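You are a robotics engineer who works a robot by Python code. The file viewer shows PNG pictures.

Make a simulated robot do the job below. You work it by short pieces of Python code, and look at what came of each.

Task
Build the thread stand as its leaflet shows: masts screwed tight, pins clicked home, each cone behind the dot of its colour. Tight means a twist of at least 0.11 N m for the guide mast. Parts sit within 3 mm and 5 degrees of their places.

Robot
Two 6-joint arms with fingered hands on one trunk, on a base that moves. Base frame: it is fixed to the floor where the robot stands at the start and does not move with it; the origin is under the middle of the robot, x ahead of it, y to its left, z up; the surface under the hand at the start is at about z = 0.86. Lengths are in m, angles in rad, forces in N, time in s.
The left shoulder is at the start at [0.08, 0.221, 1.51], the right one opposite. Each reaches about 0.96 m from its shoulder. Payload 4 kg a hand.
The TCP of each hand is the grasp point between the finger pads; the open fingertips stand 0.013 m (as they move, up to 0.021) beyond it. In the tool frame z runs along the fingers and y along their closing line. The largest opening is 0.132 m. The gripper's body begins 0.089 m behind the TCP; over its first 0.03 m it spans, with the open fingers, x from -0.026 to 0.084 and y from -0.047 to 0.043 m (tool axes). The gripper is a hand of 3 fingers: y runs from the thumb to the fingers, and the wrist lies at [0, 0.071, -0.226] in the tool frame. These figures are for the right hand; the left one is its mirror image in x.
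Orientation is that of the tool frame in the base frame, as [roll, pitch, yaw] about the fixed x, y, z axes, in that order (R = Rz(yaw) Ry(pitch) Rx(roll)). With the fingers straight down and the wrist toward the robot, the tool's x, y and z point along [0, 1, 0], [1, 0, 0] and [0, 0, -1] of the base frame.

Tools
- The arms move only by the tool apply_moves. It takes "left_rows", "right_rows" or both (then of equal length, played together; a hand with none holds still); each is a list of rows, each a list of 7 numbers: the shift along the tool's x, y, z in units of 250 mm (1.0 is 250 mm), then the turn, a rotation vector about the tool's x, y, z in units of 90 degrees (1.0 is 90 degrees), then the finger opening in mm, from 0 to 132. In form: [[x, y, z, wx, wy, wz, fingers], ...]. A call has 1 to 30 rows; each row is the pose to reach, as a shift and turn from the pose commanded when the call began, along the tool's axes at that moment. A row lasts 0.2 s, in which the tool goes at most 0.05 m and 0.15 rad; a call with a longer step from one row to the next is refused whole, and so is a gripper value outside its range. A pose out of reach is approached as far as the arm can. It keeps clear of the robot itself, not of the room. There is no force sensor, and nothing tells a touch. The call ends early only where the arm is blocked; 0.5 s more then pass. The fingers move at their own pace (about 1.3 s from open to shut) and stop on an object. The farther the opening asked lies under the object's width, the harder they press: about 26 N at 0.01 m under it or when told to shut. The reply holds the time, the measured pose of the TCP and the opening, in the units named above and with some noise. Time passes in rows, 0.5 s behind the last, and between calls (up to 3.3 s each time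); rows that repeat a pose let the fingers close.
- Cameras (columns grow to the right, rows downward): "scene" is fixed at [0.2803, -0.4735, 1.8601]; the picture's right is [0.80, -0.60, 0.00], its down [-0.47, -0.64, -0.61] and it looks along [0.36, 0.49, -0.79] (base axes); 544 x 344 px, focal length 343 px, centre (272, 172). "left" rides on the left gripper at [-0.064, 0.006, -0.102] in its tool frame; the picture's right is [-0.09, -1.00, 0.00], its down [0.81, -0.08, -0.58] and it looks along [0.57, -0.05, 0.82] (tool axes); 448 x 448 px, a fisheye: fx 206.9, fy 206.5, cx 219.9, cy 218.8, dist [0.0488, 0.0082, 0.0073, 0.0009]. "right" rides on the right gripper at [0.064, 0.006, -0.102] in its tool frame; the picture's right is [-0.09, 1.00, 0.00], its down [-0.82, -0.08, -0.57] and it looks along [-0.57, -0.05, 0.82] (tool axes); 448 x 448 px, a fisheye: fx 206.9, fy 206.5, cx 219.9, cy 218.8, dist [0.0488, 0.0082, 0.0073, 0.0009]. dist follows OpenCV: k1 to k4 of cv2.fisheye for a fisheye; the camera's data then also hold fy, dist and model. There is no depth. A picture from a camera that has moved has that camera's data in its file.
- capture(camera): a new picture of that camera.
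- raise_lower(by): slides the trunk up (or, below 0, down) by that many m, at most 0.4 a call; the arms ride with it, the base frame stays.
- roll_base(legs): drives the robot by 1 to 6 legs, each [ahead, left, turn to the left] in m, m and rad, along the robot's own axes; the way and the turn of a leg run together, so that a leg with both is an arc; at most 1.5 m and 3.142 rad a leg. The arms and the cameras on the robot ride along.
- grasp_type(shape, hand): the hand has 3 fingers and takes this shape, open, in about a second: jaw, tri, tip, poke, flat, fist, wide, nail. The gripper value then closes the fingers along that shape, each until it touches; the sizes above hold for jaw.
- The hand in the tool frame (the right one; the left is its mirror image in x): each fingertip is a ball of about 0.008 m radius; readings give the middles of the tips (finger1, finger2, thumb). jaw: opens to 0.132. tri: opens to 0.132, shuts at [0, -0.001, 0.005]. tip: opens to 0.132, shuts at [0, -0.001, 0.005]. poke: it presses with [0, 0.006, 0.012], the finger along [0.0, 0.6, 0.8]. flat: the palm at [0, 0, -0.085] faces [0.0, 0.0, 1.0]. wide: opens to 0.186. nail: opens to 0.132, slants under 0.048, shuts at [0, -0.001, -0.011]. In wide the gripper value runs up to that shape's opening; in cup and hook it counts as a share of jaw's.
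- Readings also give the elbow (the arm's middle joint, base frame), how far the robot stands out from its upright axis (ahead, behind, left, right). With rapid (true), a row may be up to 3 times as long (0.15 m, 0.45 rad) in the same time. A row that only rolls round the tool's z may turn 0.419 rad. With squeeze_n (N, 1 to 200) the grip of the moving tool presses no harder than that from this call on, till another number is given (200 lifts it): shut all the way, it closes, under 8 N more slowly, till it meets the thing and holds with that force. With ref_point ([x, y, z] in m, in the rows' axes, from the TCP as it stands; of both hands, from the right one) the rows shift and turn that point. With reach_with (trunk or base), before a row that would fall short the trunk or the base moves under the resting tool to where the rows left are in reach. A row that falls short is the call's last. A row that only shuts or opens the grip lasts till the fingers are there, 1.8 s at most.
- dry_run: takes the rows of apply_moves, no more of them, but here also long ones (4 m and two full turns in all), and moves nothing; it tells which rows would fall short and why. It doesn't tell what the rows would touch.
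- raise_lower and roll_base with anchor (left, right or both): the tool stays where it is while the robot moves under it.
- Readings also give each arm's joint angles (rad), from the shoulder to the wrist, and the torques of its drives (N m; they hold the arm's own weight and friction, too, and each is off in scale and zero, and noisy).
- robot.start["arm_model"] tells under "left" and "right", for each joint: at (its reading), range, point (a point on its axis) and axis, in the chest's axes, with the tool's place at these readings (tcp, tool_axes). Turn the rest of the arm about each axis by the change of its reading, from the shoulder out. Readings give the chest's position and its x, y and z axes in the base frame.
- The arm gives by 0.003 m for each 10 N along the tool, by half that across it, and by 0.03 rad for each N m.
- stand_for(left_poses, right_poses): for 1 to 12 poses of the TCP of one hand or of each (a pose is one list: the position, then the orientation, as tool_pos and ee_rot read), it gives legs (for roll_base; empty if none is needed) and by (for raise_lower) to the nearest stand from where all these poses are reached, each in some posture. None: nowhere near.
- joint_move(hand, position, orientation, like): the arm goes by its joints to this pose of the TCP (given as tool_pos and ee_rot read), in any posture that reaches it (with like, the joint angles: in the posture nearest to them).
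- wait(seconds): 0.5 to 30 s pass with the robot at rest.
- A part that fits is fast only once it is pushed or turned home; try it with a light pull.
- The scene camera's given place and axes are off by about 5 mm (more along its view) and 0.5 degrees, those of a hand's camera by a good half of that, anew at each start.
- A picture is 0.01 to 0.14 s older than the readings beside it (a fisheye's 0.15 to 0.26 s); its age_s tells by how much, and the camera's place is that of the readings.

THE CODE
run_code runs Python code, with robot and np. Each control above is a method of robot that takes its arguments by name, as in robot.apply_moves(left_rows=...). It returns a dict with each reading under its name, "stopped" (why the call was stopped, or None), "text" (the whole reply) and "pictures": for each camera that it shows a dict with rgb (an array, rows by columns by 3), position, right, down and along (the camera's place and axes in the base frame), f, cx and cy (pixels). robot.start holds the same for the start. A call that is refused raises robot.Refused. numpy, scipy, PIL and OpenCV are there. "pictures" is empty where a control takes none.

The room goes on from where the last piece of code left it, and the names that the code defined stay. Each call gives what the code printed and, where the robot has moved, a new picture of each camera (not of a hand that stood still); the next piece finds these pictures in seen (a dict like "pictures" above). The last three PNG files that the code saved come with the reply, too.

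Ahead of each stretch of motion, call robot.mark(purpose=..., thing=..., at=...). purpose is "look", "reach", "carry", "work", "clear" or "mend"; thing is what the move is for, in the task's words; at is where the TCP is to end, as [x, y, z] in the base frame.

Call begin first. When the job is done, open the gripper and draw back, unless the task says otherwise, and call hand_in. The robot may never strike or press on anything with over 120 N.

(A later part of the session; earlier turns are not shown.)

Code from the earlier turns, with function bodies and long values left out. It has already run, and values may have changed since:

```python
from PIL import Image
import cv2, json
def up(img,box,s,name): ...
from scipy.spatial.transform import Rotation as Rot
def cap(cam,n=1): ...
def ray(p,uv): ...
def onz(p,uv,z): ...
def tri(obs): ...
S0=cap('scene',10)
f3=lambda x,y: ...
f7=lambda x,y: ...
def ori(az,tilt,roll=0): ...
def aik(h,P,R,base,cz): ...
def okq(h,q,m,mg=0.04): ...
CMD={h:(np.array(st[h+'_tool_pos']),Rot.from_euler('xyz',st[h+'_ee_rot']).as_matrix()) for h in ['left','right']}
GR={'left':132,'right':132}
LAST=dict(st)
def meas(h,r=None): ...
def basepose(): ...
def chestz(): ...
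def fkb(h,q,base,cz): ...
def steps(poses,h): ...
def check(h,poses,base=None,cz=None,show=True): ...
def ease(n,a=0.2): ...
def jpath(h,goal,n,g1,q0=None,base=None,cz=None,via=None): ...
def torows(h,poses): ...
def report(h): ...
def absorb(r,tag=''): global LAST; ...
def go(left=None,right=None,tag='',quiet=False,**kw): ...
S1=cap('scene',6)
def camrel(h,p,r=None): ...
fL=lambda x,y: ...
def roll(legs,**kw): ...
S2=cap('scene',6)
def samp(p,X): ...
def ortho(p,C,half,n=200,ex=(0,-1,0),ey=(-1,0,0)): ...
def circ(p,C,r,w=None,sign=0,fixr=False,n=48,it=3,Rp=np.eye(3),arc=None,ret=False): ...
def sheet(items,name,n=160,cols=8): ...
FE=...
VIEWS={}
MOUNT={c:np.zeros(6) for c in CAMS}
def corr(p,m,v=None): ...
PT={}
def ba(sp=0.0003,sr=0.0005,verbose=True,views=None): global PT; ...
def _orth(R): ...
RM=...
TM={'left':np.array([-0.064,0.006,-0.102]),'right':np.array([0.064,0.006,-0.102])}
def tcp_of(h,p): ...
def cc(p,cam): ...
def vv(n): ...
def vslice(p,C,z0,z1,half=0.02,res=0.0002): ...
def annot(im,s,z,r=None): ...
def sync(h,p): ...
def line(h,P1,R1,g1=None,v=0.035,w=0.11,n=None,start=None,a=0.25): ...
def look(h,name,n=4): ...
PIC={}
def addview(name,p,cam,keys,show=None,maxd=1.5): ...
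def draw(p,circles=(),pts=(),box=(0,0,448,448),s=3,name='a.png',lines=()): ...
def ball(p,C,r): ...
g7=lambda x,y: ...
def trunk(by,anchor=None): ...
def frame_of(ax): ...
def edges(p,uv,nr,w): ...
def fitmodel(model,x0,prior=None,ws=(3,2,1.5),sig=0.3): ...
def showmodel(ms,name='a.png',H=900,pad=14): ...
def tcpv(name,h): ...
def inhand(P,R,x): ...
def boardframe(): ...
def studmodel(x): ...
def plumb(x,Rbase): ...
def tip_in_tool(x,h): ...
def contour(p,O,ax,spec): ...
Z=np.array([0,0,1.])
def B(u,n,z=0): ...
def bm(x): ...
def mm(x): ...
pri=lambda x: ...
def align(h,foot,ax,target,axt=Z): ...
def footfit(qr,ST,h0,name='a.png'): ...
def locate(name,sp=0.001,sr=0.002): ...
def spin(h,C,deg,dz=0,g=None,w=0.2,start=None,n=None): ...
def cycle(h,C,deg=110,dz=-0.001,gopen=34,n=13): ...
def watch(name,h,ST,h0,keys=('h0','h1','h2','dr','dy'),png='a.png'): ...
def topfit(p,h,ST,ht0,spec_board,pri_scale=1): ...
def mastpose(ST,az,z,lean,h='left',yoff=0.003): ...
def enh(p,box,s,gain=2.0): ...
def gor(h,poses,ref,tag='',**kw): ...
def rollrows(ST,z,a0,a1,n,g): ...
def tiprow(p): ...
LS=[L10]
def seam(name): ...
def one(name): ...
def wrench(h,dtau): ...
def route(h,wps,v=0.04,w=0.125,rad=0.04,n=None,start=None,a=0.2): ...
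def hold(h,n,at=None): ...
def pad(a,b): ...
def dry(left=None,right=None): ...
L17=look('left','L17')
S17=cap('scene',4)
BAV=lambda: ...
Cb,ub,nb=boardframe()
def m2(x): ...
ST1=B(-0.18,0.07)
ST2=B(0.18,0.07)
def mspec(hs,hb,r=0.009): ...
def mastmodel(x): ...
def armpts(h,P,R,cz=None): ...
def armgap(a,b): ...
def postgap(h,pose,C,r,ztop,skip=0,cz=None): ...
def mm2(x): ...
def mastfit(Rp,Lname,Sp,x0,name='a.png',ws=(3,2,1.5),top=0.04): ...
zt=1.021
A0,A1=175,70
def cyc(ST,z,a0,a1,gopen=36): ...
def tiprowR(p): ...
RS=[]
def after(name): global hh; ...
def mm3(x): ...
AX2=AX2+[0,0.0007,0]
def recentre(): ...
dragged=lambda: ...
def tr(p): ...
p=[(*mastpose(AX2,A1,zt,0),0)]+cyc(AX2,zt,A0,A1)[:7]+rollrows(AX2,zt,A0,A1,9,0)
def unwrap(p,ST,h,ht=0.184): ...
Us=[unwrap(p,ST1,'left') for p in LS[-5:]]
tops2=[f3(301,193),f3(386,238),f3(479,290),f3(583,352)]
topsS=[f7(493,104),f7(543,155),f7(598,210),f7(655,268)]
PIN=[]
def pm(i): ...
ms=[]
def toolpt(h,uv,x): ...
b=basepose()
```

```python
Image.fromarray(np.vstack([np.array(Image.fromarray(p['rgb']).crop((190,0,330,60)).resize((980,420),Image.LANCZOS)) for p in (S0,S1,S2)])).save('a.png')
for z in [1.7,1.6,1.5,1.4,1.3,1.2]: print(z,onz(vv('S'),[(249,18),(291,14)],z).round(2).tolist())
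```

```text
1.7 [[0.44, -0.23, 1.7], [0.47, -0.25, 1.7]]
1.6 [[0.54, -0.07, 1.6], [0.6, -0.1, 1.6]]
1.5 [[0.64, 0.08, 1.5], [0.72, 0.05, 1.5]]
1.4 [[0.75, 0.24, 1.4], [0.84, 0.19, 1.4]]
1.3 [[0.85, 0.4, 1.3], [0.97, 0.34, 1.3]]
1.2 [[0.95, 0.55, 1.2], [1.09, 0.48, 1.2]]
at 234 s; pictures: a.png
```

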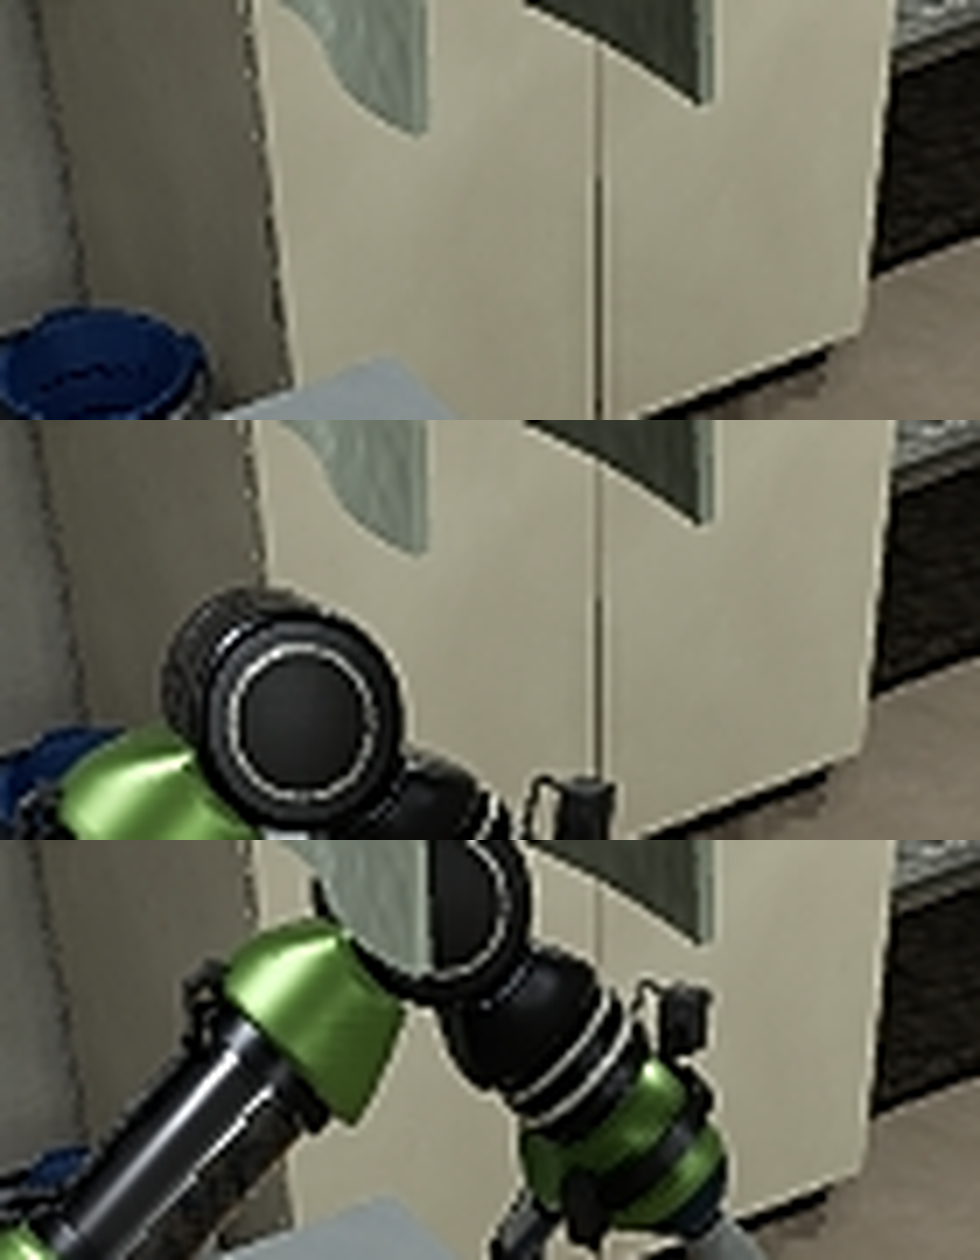

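```python
ZT=0.869; ZB=Cb[2]; ZTAB=0.861
def handpts(h,g):
    sx=-1 if h=='left' else 1; gs=[0,10,30,57,132]
    pip=np.array([np.interp(g,gs,[37,40,47,54,57]),np.interp(g,gs,[-44,-45,-47,-50,-52])]); dip=np.array([np.interp(g,gs,[23,28,39,52,69]),np.interp(g,gs,[-14,-14,-14,-17,-18])]); tip=np.array([g/2+8,4.5]); base=np.array([32,-88.])
    o=[]
    for x,s in ((12,1),(-12,1),(0,-1)):
        for a,b,r0,r1,n in ((base,pip,13,12,5),(pip,dip,12,10,5),(dip,tip,9.5,8,4)):
            for t in np.linspace(0,1,n): y,z=a+(b-a)*t; o.append((x,s*y,z,r0+(r1-r0)*t))
    o+=[(0,20,-112,28),(0,-20,-112,28),(0,0,-130,42),(0,20,-155,48),(0,42,-185,55),(sx*66,6,-108,21),(sx*45,6,-115,15)]
    return np.array(o)/1000
def bodypts(h,P,R,g,cz=None):
    H=handpts(h,g); q,m,e=aik(h,P,R,basepose(),cz or chestz()); W=P+R@np.array([0,0.071,-0.226])
    A=np.array([np.r_[e+(W-e)*t,r] for t,r in zip(np.linspace(0,1,7),[0.085,0.065,0.055,0.04,0.04,0.055,0.07])])
    return np.vstack([np.c_[P+H[:,:3]@R.T,H[:,3]],A])
OB={}   # name -> list of (x,y,r,z0,z1)
def put(name,kind,xy,z0=ZT):
    x,y=xy[:2]
    OB[name]={'cone':[(x,y,0.028-0.008*t/4,z0+0.021*t,z0+0.021*(t+1)) for t in range(5)],'seat':[(x,y,0.022,z0,z0+0.004),(x,y,0.0175,z0,z0+0.035)],'cap':[(x,y,0.018,z0,z0+0.006),(x,y,0.0105,z0,z0+0.017)],
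      'pin':[(x,y,0.006,z0,z0+0.15)],'mast':[(x,y,0.009,z0,z0+0.205)],'cup':[(x,y,0.015,z0,z0+0.019)]}[kind]
def putline(name,A,Bq,r,z0,z1,n=16): OB[name]=[(*(np.array(A[:2])+(np.array(Bq[:2])-np.array(A[:2]))*t),r,z0,z1) for t in np.linspace(0,1,n)]
for k in ['blue','red','green','yellow']: put(k,'cone',PT[k])
for k in 'ABCD': put('seat'+k,'seat',PT['seat'+k])
PINXY=[np.array([0.9447,0.4857])+np.array([-0.0039,-0.0546])*i for i in range(4)]
for i in range(4): put('p%d'%i,'pin',PINXY[i])
CAP={}
for k,uv in {'A':f3(679,806),'B':f3(667,454),'C':f3(855,437),'D':f3(946,516)}.items():
    CAP[k]=onz(vv('L2'),uv,0.874)[0]; put('cap'+k,'cap',CAP[k])
put('mast1','mast',ST1,ZB); put('mast2','mast',ST2,ZB); put('cup1','cup',(0.9208,0.1868)); put('cup2','cup',(0.9135,0.088))
putline('bar',PT['barL'],PT['barR'],0.011,ZT,0.892,30); putline('rack',PINXY[0]+[0.001,0.012],PINXY[3]-[0.001,0.012],0.021,ZT,0.89)
print(CAP); print('rests',onz(vv('L2'),[f3(607,216),f3(572,265),f3(846,386),f3(820,432)],0.881))
rs=onz(vv('L2'),[f3(607,216),f3(572,265),f3(846,386),f3(820,432)],0.881); putline('rest1',rs[0],rs[1],0.006,ZT,0.883,8); putline('rest2',rs[2],rs[3],0.006,ZT,0.883,8)
def gaps(pts,skip=()):
    o={}
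    for k,cs in OB.items():
        if k in skip: continue
        c=np.array(cs); d=np.clip(np.hypot(pts[:,None,0]-c[:,0],pts[:,None,1]-c[:,1])-c[:,2],0,None); dz=np.clip(np.maximum(pts[:,None,2]-c[:,4],c[:,3]-pts[:,None,2]),0,None)
        o[k]=(np.hypot(d,dz)-pts[:,3:4]).min()
    u=(pts[:,:3]-Cb)@ub; n_=(pts[:,:3]-Cb)@nb; dz=np.clip(pts[:,2]-ZB,0,None)
    o['board']=(np.sqrt(np.clip(np.abs(u)-0.2,0,None)**2+np.clip(np.maximum(n_-0.095,-0.055-n_),0,None)**2+dz**2)-pts[:,3]).min()
    ontray=(pts[:,0]>0.64)&(pts[:,1]>0.0)
    o['table']=(np.hypot(np.clip(0.399+0.079*pts[:,1]-pts[:,0],0,None),np.clip(pts[:,2]-np.where(ontray,ZT,ZTAB),0,None))-pts[:,3]).min()
    zz=np.clip(pts[:,2],0.86,1.16); o['leaflet']=(np.sqrt(np.clip(0.782+0.45*(zz-0.86)-pts[:,0],0,None)**2*0.83+np.clip(pts[:,1]+0.055,0,None)**2+(pts[:,2]-zz)**2)-pts[:,3]).min()
    return {k:v for k,v in o.items() if k not in skip}
def clearance(h,path,skip=(),load=None,cz=None,other=None,start=None,n=4):
    best={}; prev=start or (*CMD[h],GR[h])
    for i,b in enumerate(path):
        for t in (0.5,1):
            P=prev[0]+(b[0]-prev[0])*t; R=b[1] if t==1 else _orth(b[1]+prev[1]); g=max(prev[2]+(b[2]-prev[2])*t,0 if load is None else load[1])
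            pts=bodypts(h,P,R,g,cz)
            if load is not None: pts=np.vstack([pts,np.c_[P+load[0][:,:3]@R.T,load[0][:,3]]])
            G_=gaps(pts,skip); oh='right' if h=='left' else 'left'; ob=other[min(i,len(other)-1)] if other else (*CMD[oh],GR[oh]); Q=bodypts(oh,*ob,cz)
            G_['other arm']=(np.linalg.norm(pts[:,None,:3]-Q[None,:,:3],axis=2)-pts[:,None,3]-Q[None,:,3]).min()
            for k,v in G_.items():
                if k not in best or v<best[k][0]: best[k]=(v,i)
        prev=b
    s=sorted(best.items(),key=lambda kv:kv[1][0]); print(h,'gaps mm',[(k,round(v*1000),i) for k,(v,i) in s[:n]]); return s[0][1][0]
DZ=0.24; RP=ori(-5,68)
def pingrip(xy,z=0.995,R=RP): return np.r_[xy[:2],z]-R@np.array([0,0.0005,0.004])
Ppre=pingrip(PINXY[0])+[-0.022,0.002,0.035]
pl=route('left',[((0.565,-0.135,0.95),ori(-48,60),30),((0.54,0.03,1.10),ori(-30,62),40),((0.70,0.30,1.22),ori(-12,66),40),(Ppre+[0,0,DZ],RP,40)],rad=0.04,v=0.043)
P,R=CMD['right']; RPARK=(np.array([0.47,-0.50,0.95]),ori(70,25),132)
pr=[(P,R,50)]+route('right',[(P+[0,0,0.095],R,55),(RPARK[0]+[0,0,DZ],RPARK[1],132)],start=(P,R,50),rad=0.025,v=0.03)
pl,pr=pad(pl,pr); print(len(pl)); dry(pl,pr); clearance('left',pl[1:],other=pr[1:],start=pl[0]); clearance('right',pr[1:],other=pl[1:],start=pr[0])
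dn=[(Ppre+[0,0,DZ*t],RP,40) for t in (0,)]
clearance('left',[(Ppre,RP,40),(pingrip(PINXY[0]),RP,32),(pingrip(PINXY[0]),RP,12)],skip=('p0',),cz=1.34,start=(Ppre,RP,40),other=[RPARK])
```

```text
{'A': array([0.69  , 0.1232, 0.874 ]), 'B': array([0.916 , 0.2633, 0.874 ]), 'C': array([0.9937, 0.1584, 0.874 ]), 'D': array([0.9849, 0.0687, 0.874 ])}
rests [[1.0376 0.3776 0.881 ]
 [0.9967 0.3805 0.881 ]
 [1.0185 0.1836 0.881 ]
 [0.9816 0.1829 0.881 ]]
25
left rows 25 bad 0 max step [0.0426 0.06  ]
right rows 25 bad 0 max step [0.0298 0.0552]
['every row is in reach']
left gaps mm [('board', 19, 0), ('table', 41, 0), ('mast1', 56, 3), ('other arm', 166, 3)]
right gaps mm [('mast2', 16, 0), ('leaflet', 127, 0), ('board', 132, 0), ('table', 153, 0)]
left gaps mm [('p1', 7, 1), ('blue', 40, 2), ('p2', 55, 1), ('rack', 86, 1)]
at 234 s; pictures: scene
```

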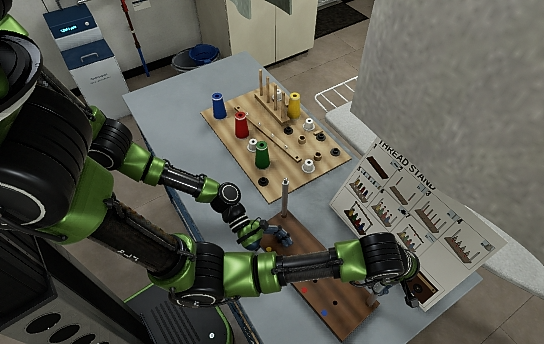

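```python
RP=ori(-12,68)
def pingrip(xy,z=0.995,R=None):
    R=RP if R is None else R; return np.r_[xy[:2],z]-R@np.array([0,0.0005,0.004])
fw=lambda R:np.r_[R[:2,2]/np.linalg.norm(R[:2,2]),0]
Ppre=pingrip(PINXY[0])-0.025*fw(RP)+[0,0,0.02]
pl=route('left',[((0.565,-0.135,0.95),ori(-48,60),30),((0.54,0.03,1.10),ori(-30,62),32),((0.70,0.30,1.22),ori(-16,66),34),(Ppre+[0,0,DZ],RP,34)],rad=0.04,v=0.043)
pl,pr=pad(pl,pr)
clearance('left',[(Ppre,RP,34),(pingrip(PINXY[0]),RP,30),(pingrip(PINXY[0]),RP,12)],skip=('p0',),cz=1.34,start=(Ppre,RP,34),other=[RPARK])
if dry(pl,pr):
    robot.mark(purpose='reach',thing='first pin (left hand), as the right lets go of the second mast',at=pingrip(PINXY[0]).tolist())
    go(pl,pr,tag='to pin0'); L35=look('left','L35')
    trunk(-DZ)
    L36=look('left','L36'); R36=look('right','R36'); S36=cap('scene',6)
    up(L36['rgb'],(0,0,448,448),3,'a.png'); up(R36['rgb'],(0,0,448,448),3,'b.png')
```

```text
left gaps mm [('p1', 12, 1), ('blue', 44, 1), ('p2', 60, 1), ('rack', 86, 1)]
left rows 25 bad 0 max step [0.0425 0.0599]
right rows 25 bad 0 max step [0.0298 0.0552]
['every row is in reach']
left meas [0.9182 0.4927 1.2547] err mm [ 1.7  1.5 -1.8] rot err mrad [ 4.2  4.  -0.2] grip 0.0349 q [ 0.51  0.62  0.    1.19  1.25 -1.53  0.52] tq [-1.64, 26.66, -0.88, 7.08, 0.67, 0.36, -0.36]
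right meas [ 0.4702 -0.5015  1.1929] err mm [ 0.2 -1.5  2.9] rot err mrad [-7.4 -1.8  4.9] grip 0.1311 q [ 1.22  0.36  0.    1.79  0.81 -1.81  2.77] tq [-0.36, 20.86, 2.25, 4.9, 0.29, -0.05, -0.19]
t 239.4 chest [0.1319, 0.1004, 1.5799]
L35 tcp [0.92   0.4934 1.2556] off cmd mm [ 3.5  2.2 -0.9] mrad [3.4 5.6 0.1] | reading-cam [-1.8 -0.7 -0.9]
stopped None chest [0.1324, 0.0996, 1.3406] t 242.7
left meas [0.9186 0.4932 1.0167] err mm [ 2.1  2.  -0.5] rot err mrad [ 4.2  4.  -0.2] grip 0.0349 q [ 0.51  0.62  0.    1.19  1.25 -1.53  0.52] tq [-0.74, 27.58, -0.88, 6.71, 0.82, 0.29, -0.4]
right meas [ 0.4731 -0.5008  0.9532] err mm [ 3.1 -0.8  2.5] rot err mrad [-7.4 -1.8  4.9] grip 0.1311 q [ 1.22  0.36  0.    1.79  0.81 -1.82  2.77] tq [-0.08, 21.61, 2.68, 5.71, 0.31, 0.01, -0.12]
L36 tcp [0.9195 0.4926 1.0151] off cmd mm [ 3.   1.4 -2.1] mrad [4.3 4.9 0. ] | reading-cam [-0.9  0.6  1.6]
R36 tcp [ 0.4707 -0.5012  0.9536] off cmd mm [ 0.7 -1.2  2.9] mrad [-6.6  0.4  2.4] | reading-cam [ 2.4  0.4 -0.4]
at 243 s; pictures: scene, right, left, a.png, b.png
```

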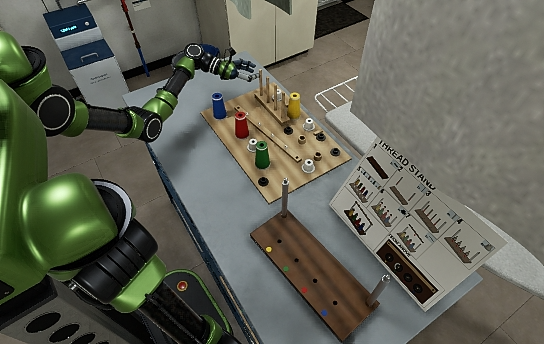

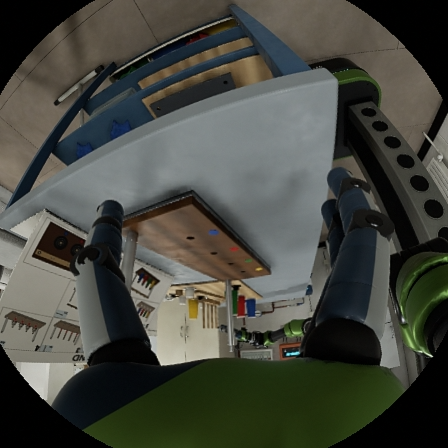

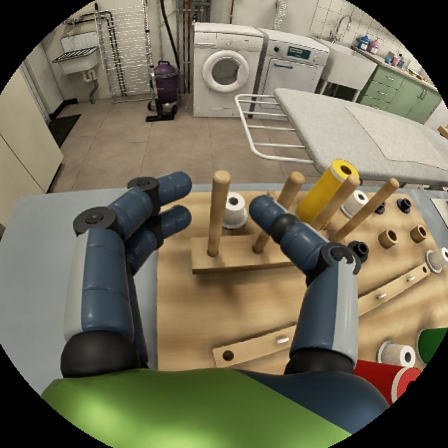

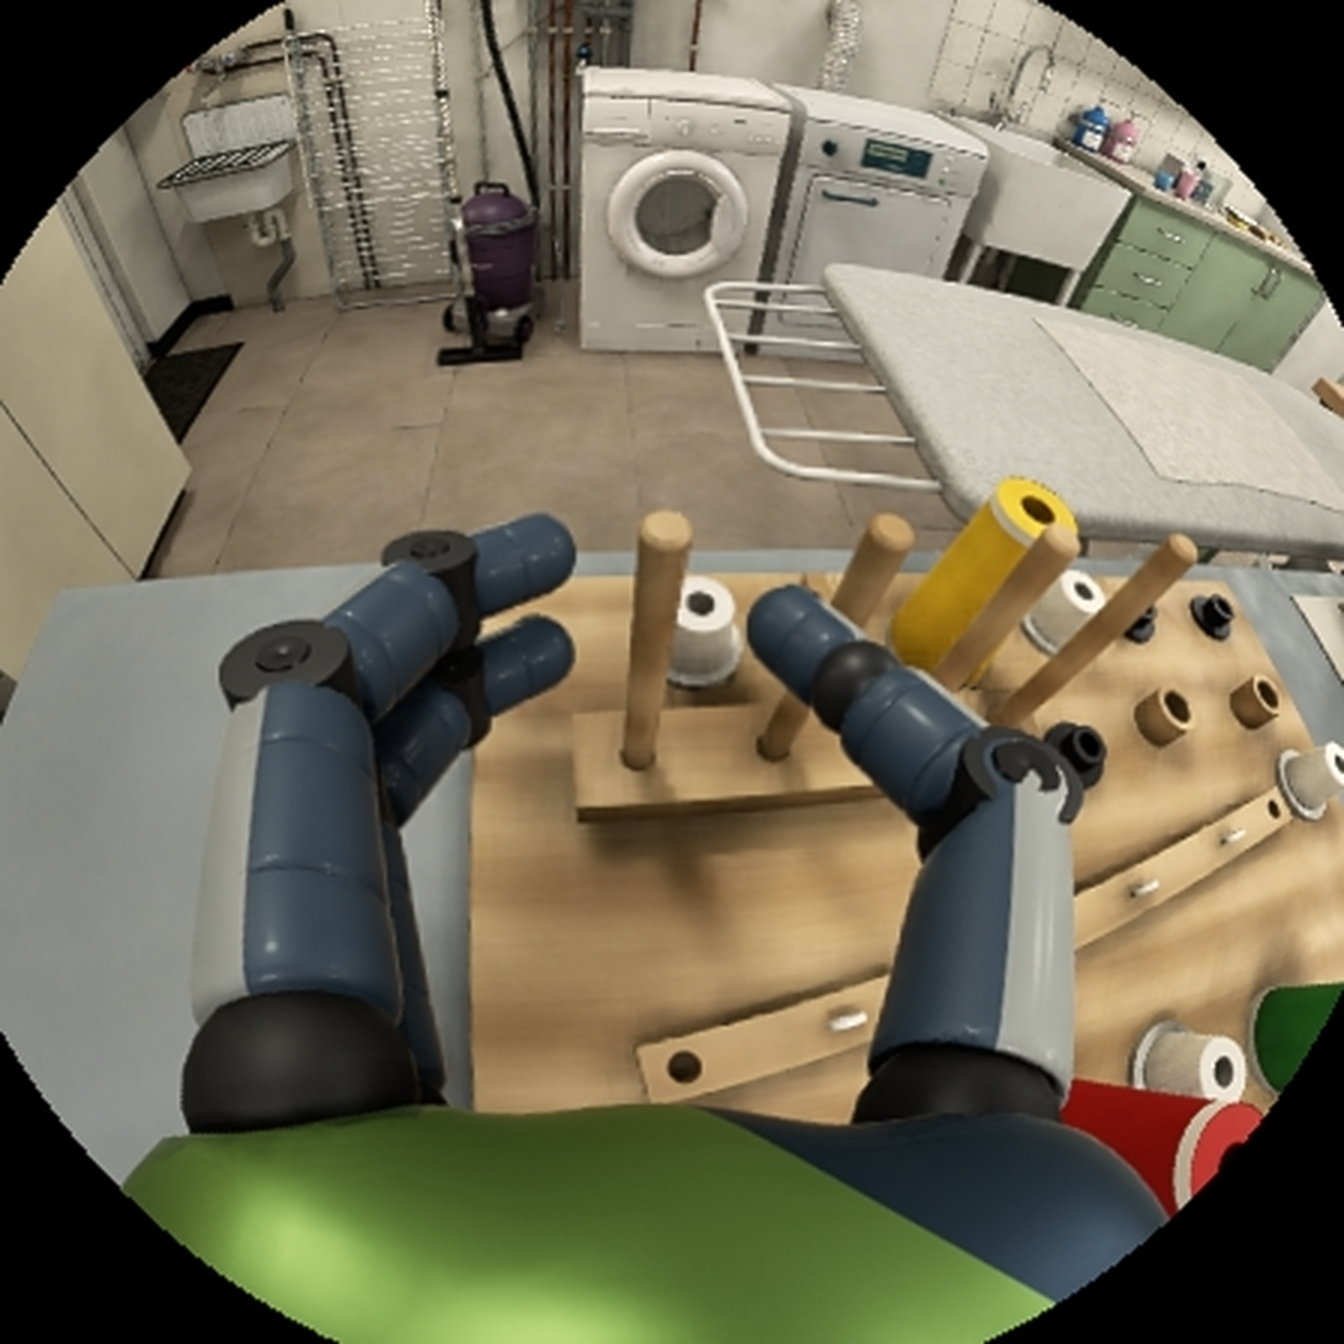

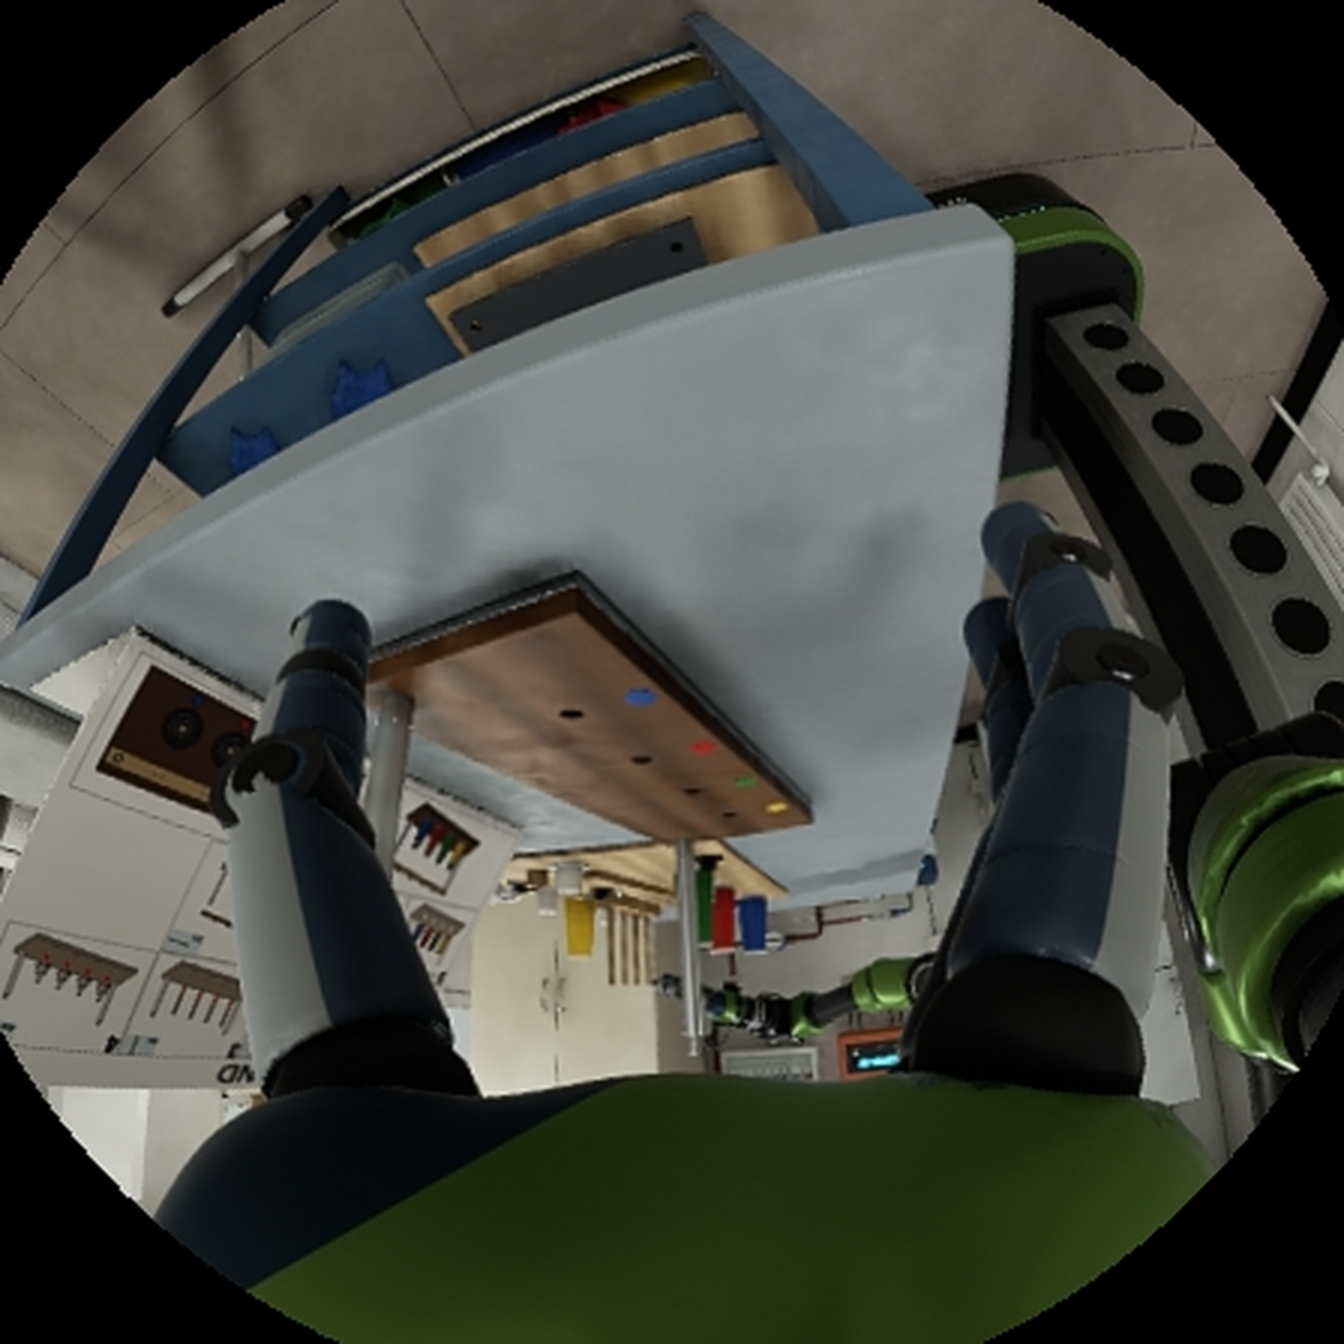

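```python
q=cc(S36,'scene'); q0=cc(S17,'scene')
for k in ['h0','h1','h2','h3','dy','db']:
    a=circ(q,PT[k],FE[k][1],sign=FE[k][2]); b=circ(q0,PT[k],FE[k][1],sign=FE[k][2]); print(k,((a['C']-b['C'])*1000).round(2)[:2],end=' ')
print()
addview('L36',L36,'left',['yellow','seatD','seatC','seatA','barL','barR'],None,maxd=4)
addview('L35',L35,'left',['yellow','seatD','seatC','seatA','seatB','barL','barR','red','green'],'a.png',maxd=4)
addview('S36',S36,'scene',['h0','h1','h2','h3','dy','dg','dr','db','green','red','blue','yellow','seatA','seatB','seatC','barL','barR'],None,maxd=4)
for k in list(VIEWS):
    if k[0]=='L' and k not in('L1','L2','L3','L4','L5','L17','L21','L35','L36'): VIEWS[k]['skip']=True
    if k=='R20': VIEWS[k]['skip']=True
ba(0.0008,0.0015,1,BAV()); Cb,ub,nb=boardframe(); print(Cb,ub); ST1=B(-0.18,0.07); ST2=B(0.18,0.07); ZB=Cb[2]
def pm(i):
    def m(x):
        O=np.array(x[:3]); ax=np.array([x[3],x[4],1.]); r=x[5]; sp=lambda a,b,n=12:[('s',a,r,b,r,1,n),('s',a,r,b,r,-1,n)]
        return [(vv('S36'),O,ax,sp(-0.11,-0.006)),(vv('L2'),O,ax,sp(-0.11,-0.006)),(vv('L17'),O,ax,sp(-0.11,-0.006 if i>0 else -0.03)),
                (vv('L36'),O,ax,sp(-0.11 if i in(0,3) else -0.03,-0.006)+[('c',-0.0012,r,120,240,8)])]
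    return m
ms=[]
for i in range(4):
    x,sd,e=fitmodel(pm(i),[*PINXY[i],1.018,0,0,0.006],prior=lambda x:[(x[2]-1.018)/0.003,x[3]/0.02,x[4]/0.02],ws=(2.5,1.5,1.2)); print(i,(x*1000).round(1),(sd*1000).round(1),round(e,2)); PIN[i]=x; ms.append(pm(i)(x))
showmodel([m[3] for m in ms],'b.png',H=450,pad=8)
print('tcp',tcpv('L36','left')[0],CMD['left'][0])
```

```text
h0 [ 0.81 -0.4 ] h1 [0.36 0.16] h2 [ 0.15 -0.04] h3 [-0.05  0.02] dy [ 0.42 -0.13] db [ 0.12 -0.03] 
reject yellow 0.89 0.009928167646892139
reject seatC 0.98 0.010769016755797495
reject seatA 5.76 0.014326664591329693
reject barR 1.03 0.0038645990699093823
cost 74.2 n 316
scene [-1.9  2.2  5.5  5.6  3.9  9.1] +- [1.7 1.9 1.5 1.5 1.4 1.1]
left [-0.2 -0.9 -1.5 -5.3 -1.9  1.1] +- [0.5 0.5 0.9 0.9 0.8 1.2]
right [-1.4  1.2 -1.8 -4.3  4.  -2.2] +- [0.6 0.8 0.8 1.2 1.4 1.2]
S rms 0.05 max 0.11 dg None
S0 rms 0.06 max 0.08 dr None
R0 rms 0.1 max 0.22 dr [ 1.   0.3  0.1 -0.2  0.6  0.7]
R1 rms 0.09 max 0.15 dy [-0.2 -0.2  0.8  0.2  0.8 -0.5]
R2 rms 0.07 max 0.13 h2 [-0.6  0.   0.7 -0.4  0.1 -0.8]
L1 rms 0.06 max 0.12 dy [-0.5 -0.2 -0.6 -0.5 -2.  -1. ]
L2 rms 0.06 max 0.15 seatA [-0.2 -0.1  0.   0.4  0.  -0.3]
L3 rms 0.11 max 0.28 h0 [ 0.4 -0.6 -1.2  0.4  0.4 -1. ]
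L4 rms 0.17 max 0.43 dy [-0.9  0.3  1.  -1.3 -1.   0.4]
L5 rms 0.12 max 0.25 h0 [-0.1 -0.3  0.8 -0.9  0.7 -0.7]
R5 rms 0.05 max 0.11 h1 [-0.5 -0.8 -0.3  0.7 -0.1 -0.4]
R6 rms 0.02 max 0.03 dy [ 0.4 -0.3 -0.2  0.1  0.5 -0.4]
R18 rms 0.23 max 0.84 dg [ 0.   0.6 -1.2  0.2 -1.   1.1]
L17 rms 0.06 max 0.13 seatA [ 0.4  0.7  0.3  1.2 -0.8  0.4]
R17 rms 0.07 max 0.17 red [-0.1  0.3 -0.1 -0.9 -0.5  0.1]
S17 rms 0.06 max 0.18 h0 None
L21 rms 0.05 max 0.1 db [ 0.4  0.8 -0.4 -0.4  0.7  1.6]
L36 rms 0.05 max 0.1 yellow [ 0.1 -1.  -1.6  0.4  0.2 -0.1]
L35 rms 0.13 max 0.27 red [0.4 0.3 1.6 0.3 1.2 0.9]
S36 rms 0.06 max 0.14 seatA None
[ 0.59   -0.2196  0.8827] [ 0.0348 -0.9994  0.    ]
0 [ 945.2  487.5 1018.6   -2.4    0.5    5.9] [0.2 0.1 0.2 2.9 1.6 0. ] 0.11
1 [ 941.1  432.5 1018.8   -0.4   -1.9    5.9] [0.2 0.2 0.2 3.  3.8 0. ] 0.11
2 [ 936.9  377.6 1019.1    1.5   -1.9    5.8] [0.1 0.2 0.2 3.  3.7 0. ] 0.1
3 [ 932.3  322.7 1019.4   -2.    -5.9    5.9] [0.1 0.2 0.2 2.1 2.8 0.1] 0.12
tcp [0.9195 0.4926 1.017 ] [0.9165 0.4912 1.0172]
at 243 s; pictures: a.png, b.png
```

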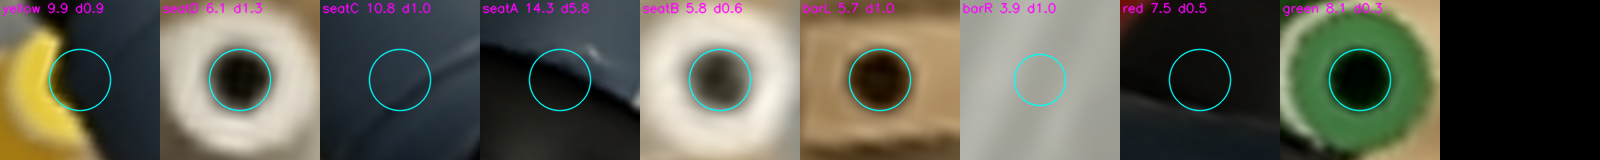

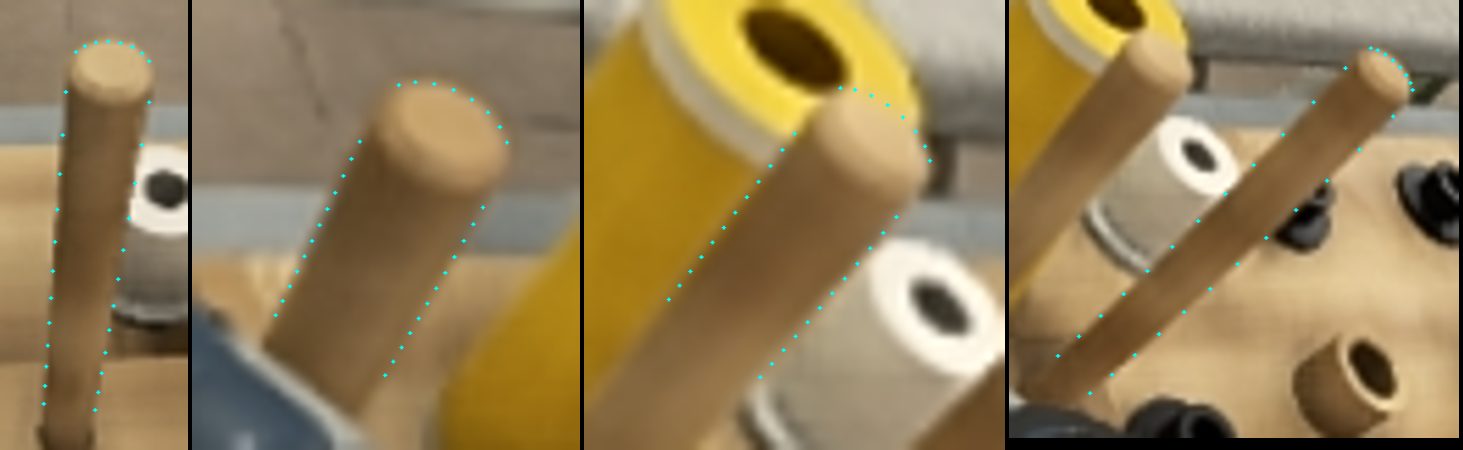

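```python
VIEWS['L35']['obs'].pop('red',None); VIEWS['R18']['obs'].pop('dg',None)
PINXY=[np.array([0.9452,0.4875])+np.array([-0.00427,-0.0549])*i for i in range(4)]
for i in range(4): put('p%d'%i,'pin',PINXY[i])
OFFT=tcpv('L36','left')[0]-CMD['left'][0]; print(OFFT)
Pg=pingrip(PINXY[0])-OFFT
path=line('left',Pg,RP,30,n=4)+[(Pg,RP,0)]
go(path,tag='grip p0'); print(LAST['left_fingertips']); L37=look('left','L37')
robot.mark(purpose='carry',thing='first pin, to the hole behind the blue dot',at=pingrip(PT['h3'],1.0).tolist())
go(line('left',Pg+[0,0,0.04],RP,0,n=4),tag='lift p0'); print(LAST['left_fingertips']); L38=look('left','L38'); S38=cap('scene',4)
Image.fromarray(np.hstack([enh(p,(160,130,280,310),6,1.3) for p in (L37,L38)])).save('a.png')
```

```text
[ 0.003   0.0014 -0.0002]
left meas [0.9398 0.4863 0.9947] err mm [ 1.4 -0.1 -2. ] rot err mrad [5.5 4.8 0.6] grip 0.0074 q [ 0.48  0.67  0.    1.05  1.25 -1.48  0.44] tq [-0.28, 28.54, -0.94, 7.3, 0.84, 0.12, -0.39]
t 245.9 chest [0.1322, 0.0997, 1.3408]
[[-0.012, 0.0126, 0.0055], [0.0125, 0.0105, 0.0038], [0.0, -0.01, 0.0026]]
L37 tcp [0.9401 0.486  0.9942] off cmd mm [ 1.7 -0.3 -2.5] mrad [ 4.5  5.9 -1. ] | reading-cam [-0.3  0.3  0.5]
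left meas [0.9408 0.4886 1.0348] err mm [ 2.4  2.2 -1.9] rot err mrad [-2.   2.3 -1.3] grip 0.0075 q [ 0.48  0.69  0.    1.13  1.25 -1.51  0.53] tq [-0.87, 29.32, -0.86, 6.63, 0.87, 0.32, -0.39]
t 247.3 chest [0.1322, 0.0997, 1.3409]
[[-0.012, 0.0126, 0.0055], [0.0118, 0.0086, 0.0037], [-0.0001, -0.0092, 0.0029]]
L38 tcp [0.9401 0.4893 1.035 ] off cmd mm [ 1.7  2.9 -1.6] mrad [-2.  1. -0.] | reading-cam [ 0.7 -0.7 -0.2]
at 247 s; pictures: scene, left, a.png
```

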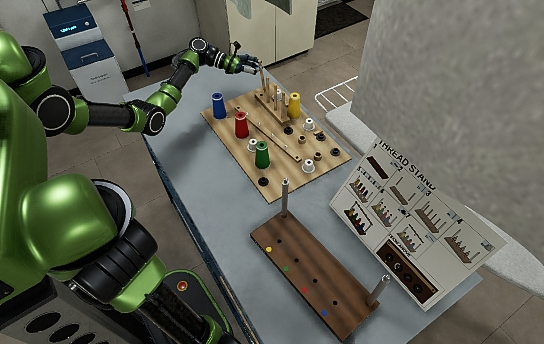

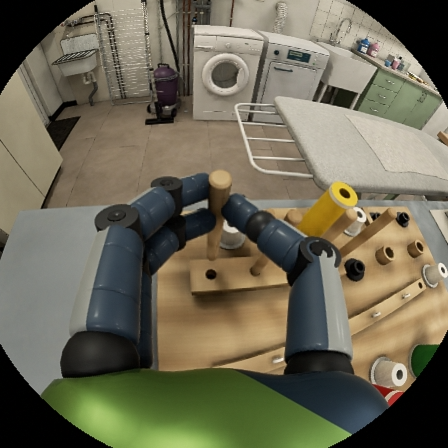

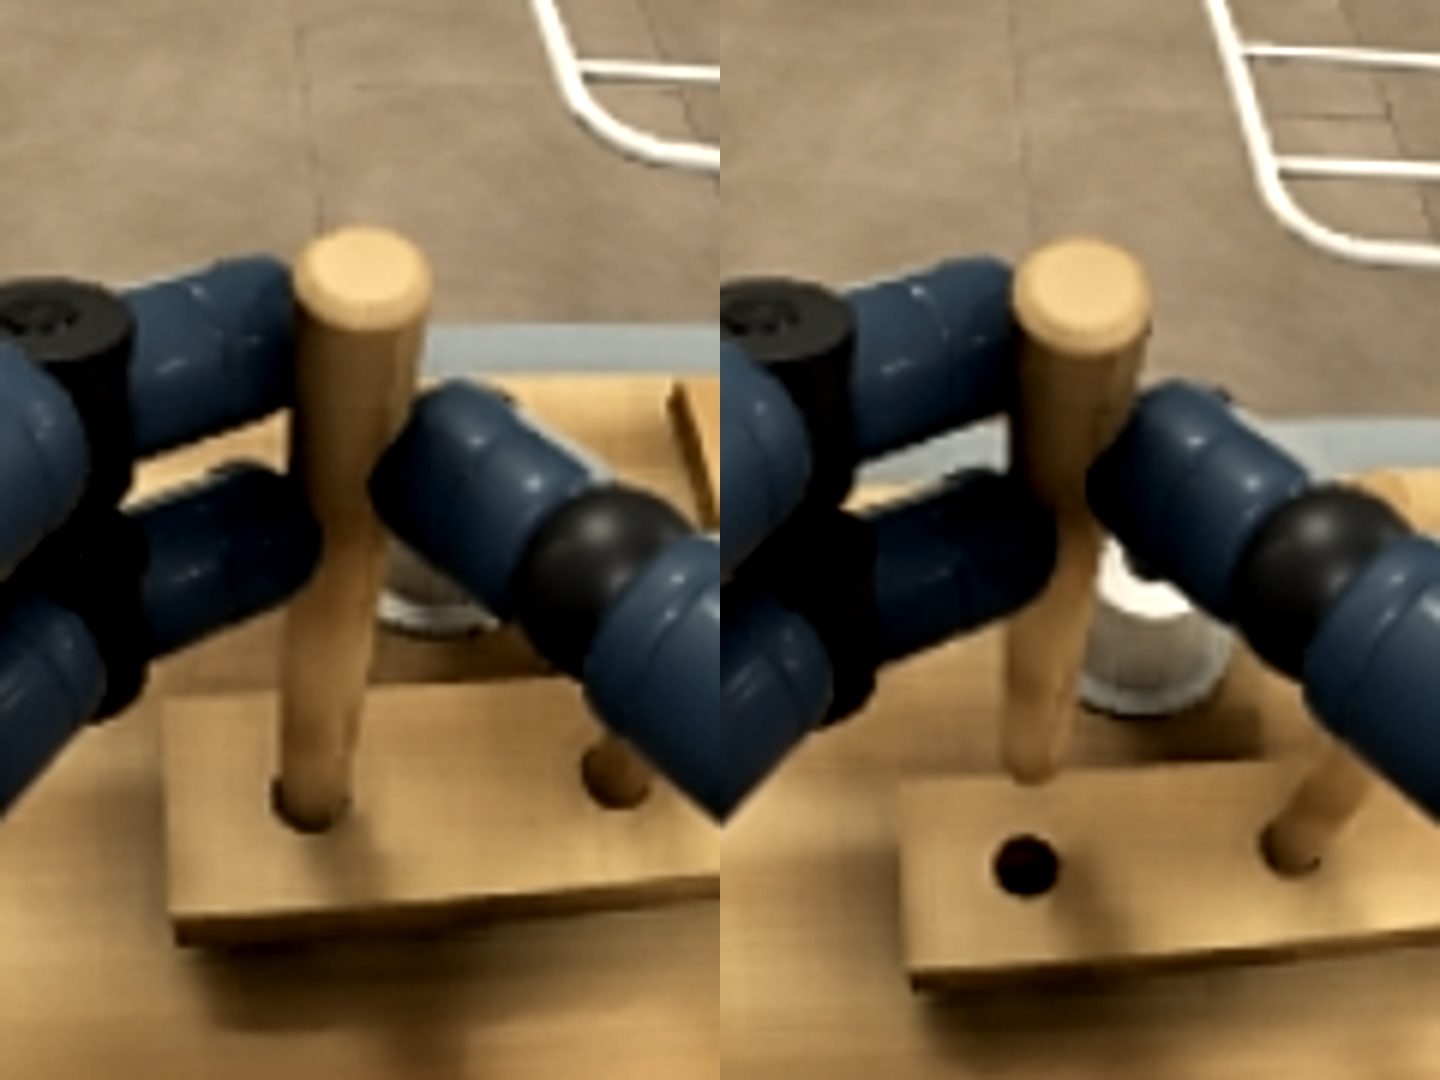

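```python
L38b=cap('left',6); R38=cap('right',6)
print('change',np.abs(L38b['rgb'].astype(float)-L38['rgb'])[160:270,200:240].max())
PL=0.150
def pinpose(P,R,x):
    """x: axis point (y,z) at tool x=0, slopes dy,dz per unit along -x; top height above that point"""
    O=P+R@np.array([0,x[0],x[1]]); d=np.array([-1,x[2],x[3]]); return O,R@d/np.linalg.norm(d)
def pinspec(ht,r=0.0059): return [('c',ht-0.0012,r,110,250,10),('s',ht-0.004,r,ht-0.014,r,1,6),('s',ht-0.004,r,ht-0.014,r,-1,6),('s',ht-PL+0.004,r,-0.05,r,1,12),('s',ht-PL+0.004,r,-0.05,r,-1,12),('c',ht-PL+0.001,r,-60,60,8)]
P38,R38_=tcp_of('left',L38); q38=cc(L38,'left'); qs=cc(S38,'scene')
def pmod(x):
    O,ax=pinpose(P38,R38_,x); return [(q38,O,ax,pinspec(x[4])),(qs,O,ax,[('s',x[4]-PL+0.004,0.0059,-0.03,0.0059,1,12),('s',x[4]-PL+0.004,0.0059,-0.03,0.0059,-1,12)])]
x0=[0.0015,0.005,0,-np.tan(np.radians(22+6)),0.025]
x,sd,e=fitmodel(pmod,x0,prior=lambda x:[(x[4]-0.025)/0.003],ws=(4,3,2,1.5)); print(x*1000,sd*1000,e,np.degrees(np.arctan(-x[3]))); XP=x
showmodel(pmod(x),'a.png',H=800); print(pinpose(P38,R38_,x))
```

```text
change 4.0
[   1.7982    7.6691   11.2874 -548.2341   25.4177] [0.0618 0.4554 1.209  3.5626 0.33  ] 0.1707279105402167 28.73305568096497
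(array([0.9474, 0.4895, 1.0321]), array([-0.1116,  0.036 ,  0.9931]))
at 247 s; pictures: a.png
```

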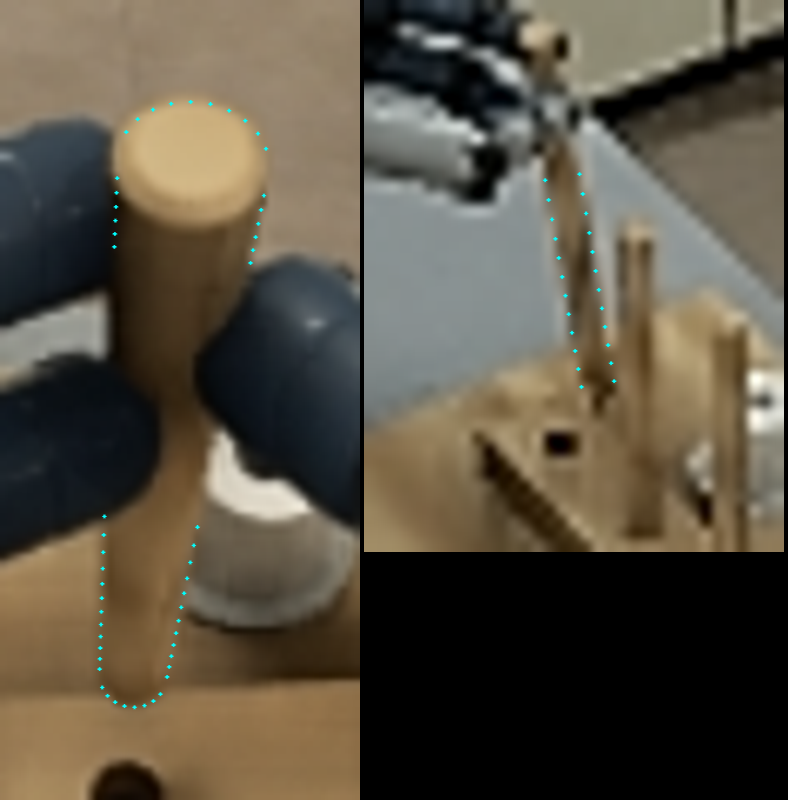

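```python
def pintool(x):
    d=np.array([-1,x[2],x[3]]); d/=np.linalg.norm(d); O=np.array([0,x[0],x[1]]); return O+d*(x[4]-PL),d
def upright(d,R):
    a=R@d; v=np.cross(a,Z); s=np.linalg.norm(v); return Rot.from_rotvec(v/s*np.arcsin(s)).as_matrix()@R
def pinload(x):
    f,d=pintool(x); return (np.array([np.r_[f+d*t,0.006] for t in np.linspace(0.006,PL-0.006,12)]),8)
ft,dt=pintool(XP); Rh=upright(dt,RP); OFFB=np.array([0.001,0.0005,0.001])
Ph=PT['h3']+[0,0,0.012]-Rh@ft-OFFB
OB.pop('p0'); P,R=CMD['left']
path=route('left',[((0.90,0.485,1.11),R,0),((0.76,0.38,1.125),Rh,0),((0.565,0.06,1.10),Rh,0),((0.565,-0.25,1.05),Rh,0),(Ph,Rh,0)],v=0.042,rad=0.04)
print(len(path)); clearance('left',path,load=pinload(XP))
if len(path)<=30 and dry(path):
    go(path,tag='carry p0'); print(LAST['left_fingertips'])
    L39=look('left','L39'); R39=cap('right',8); S39=cap('scene',4)
    up(L39['rgb'],(0,0,448,448),3,'a.png'); up(R39['rgb'],(140,200,300,360),7,'b.png')
```

```text
30
left gaps mm [('board', 11, 29), ('red', 20, 9), ('rack', 26, 0), ('p1', 32, 0)]
13 [0.644 0.19  1.11 ] [-0.09 -0.03  0.    2.55  0.79 -1.53  1.43] 0.437 elb [0.23 0.32 0.96] BAD
14 [0.623 0.155 1.107] [-0.24 -0.08  0.    2.59  0.67 -1.46  1.5 ] 0.449 elb [0.22 0.32 0.96] BAD
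15 [0.602 0.12  1.105] [-0.41 -0.11  0.    2.61  0.52 -1.39  1.57] 0.456 elb [0.21 0.33 0.96] BAD
16 [0.581 0.085 1.102] [-0.59 -0.12  0.    2.61  0.36 -1.34  1.67] 0.456 elb [0.2  0.33 0.96] BAD
17 [0.568 0.048 1.098] [-0.75 -0.1   0.    2.57  0.21 -1.29  1.76] 0.443 elb [0.21 0.32 0.96] BAD
left rows 30 bad 5 max step [0.041  0.0275]
['left hand would fall short: row 15, 16, 17, 18, 19 (row 15: joint 3 at its end (1 is at the shoulder); short by 0.029 m and 0.0 rad; another posture of the arm reaches the last pose; with reach_with the robot looks for a place from which the rows are in reach)']
at 247 s; pictures: scene
```

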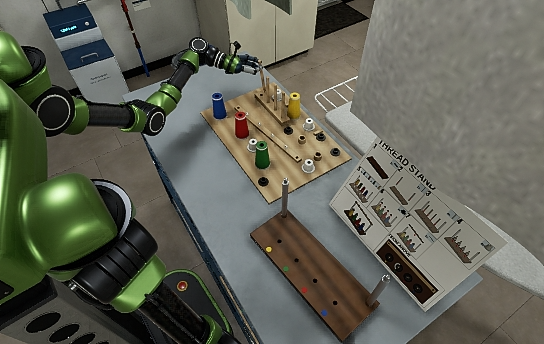

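```python
path=route('left',[((0.90,0.48,1.115),R,0),((0.77,0.35,1.13),Rh,0),((0.69,0.11,1.125),Rh,0),((0.595,0.0,1.06),Rh,0),((0.575,-0.2,1.04),Rh,0),(Ph,Rh,0)],v=0.043,rad=0.035)
print(len(path)); g=clearance('left',path,load=pinload(XP),n=5)
if len(path)<=30 and g>0.008 and dry(path):
    go(path,tag='carry p0'); print(LAST['left_fingertips'])
    L39=look('left','L39'); R39=cap('right',8); S39=cap('scene',4)
    up(L39['rgb'],(0,0,448,448),3,'a.png'); up(R39['rgb'],(140,200,300,360),7,'b.png')
```

```text
29
left gaps mm [('board', 11, 28), ('green', 24, 12), ('rack', 26, 0), ('red', 28, 8), ('p1', 32, 0)]
left rows 29 bad 0 max step [0.0417 0.0267]
['every row is in reach']
left meas [ 0.5891 -0.3386  1.021 ] err mm [ 2.9  2.  -1. ] rot err mrad [1.7 2.9 4.2] grip 0.0064 q [-1.22  0.61  0.    1.29 -0.34 -0.76  2.26] tq [-0.59, 27.26, -1.09, 7.4, -0.67, 0.84, -0.39]
t 253.8 chest [0.1295, 0.0973, 1.3404]
[[-0.0121, 0.0113, 0.0053], [0.0118, 0.0086, 0.0037], [0.0003, -0.01, 0.0025]]
L39 tcp [ 0.5896 -0.3387  1.0199] off cmd mm [ 3.4  1.9 -2. ] mrad [2.  3.9 4.8] | reading-cam [-0.5  0.1  1.1]
at 254 s; pictures: scene, left, a.png, b.png
```

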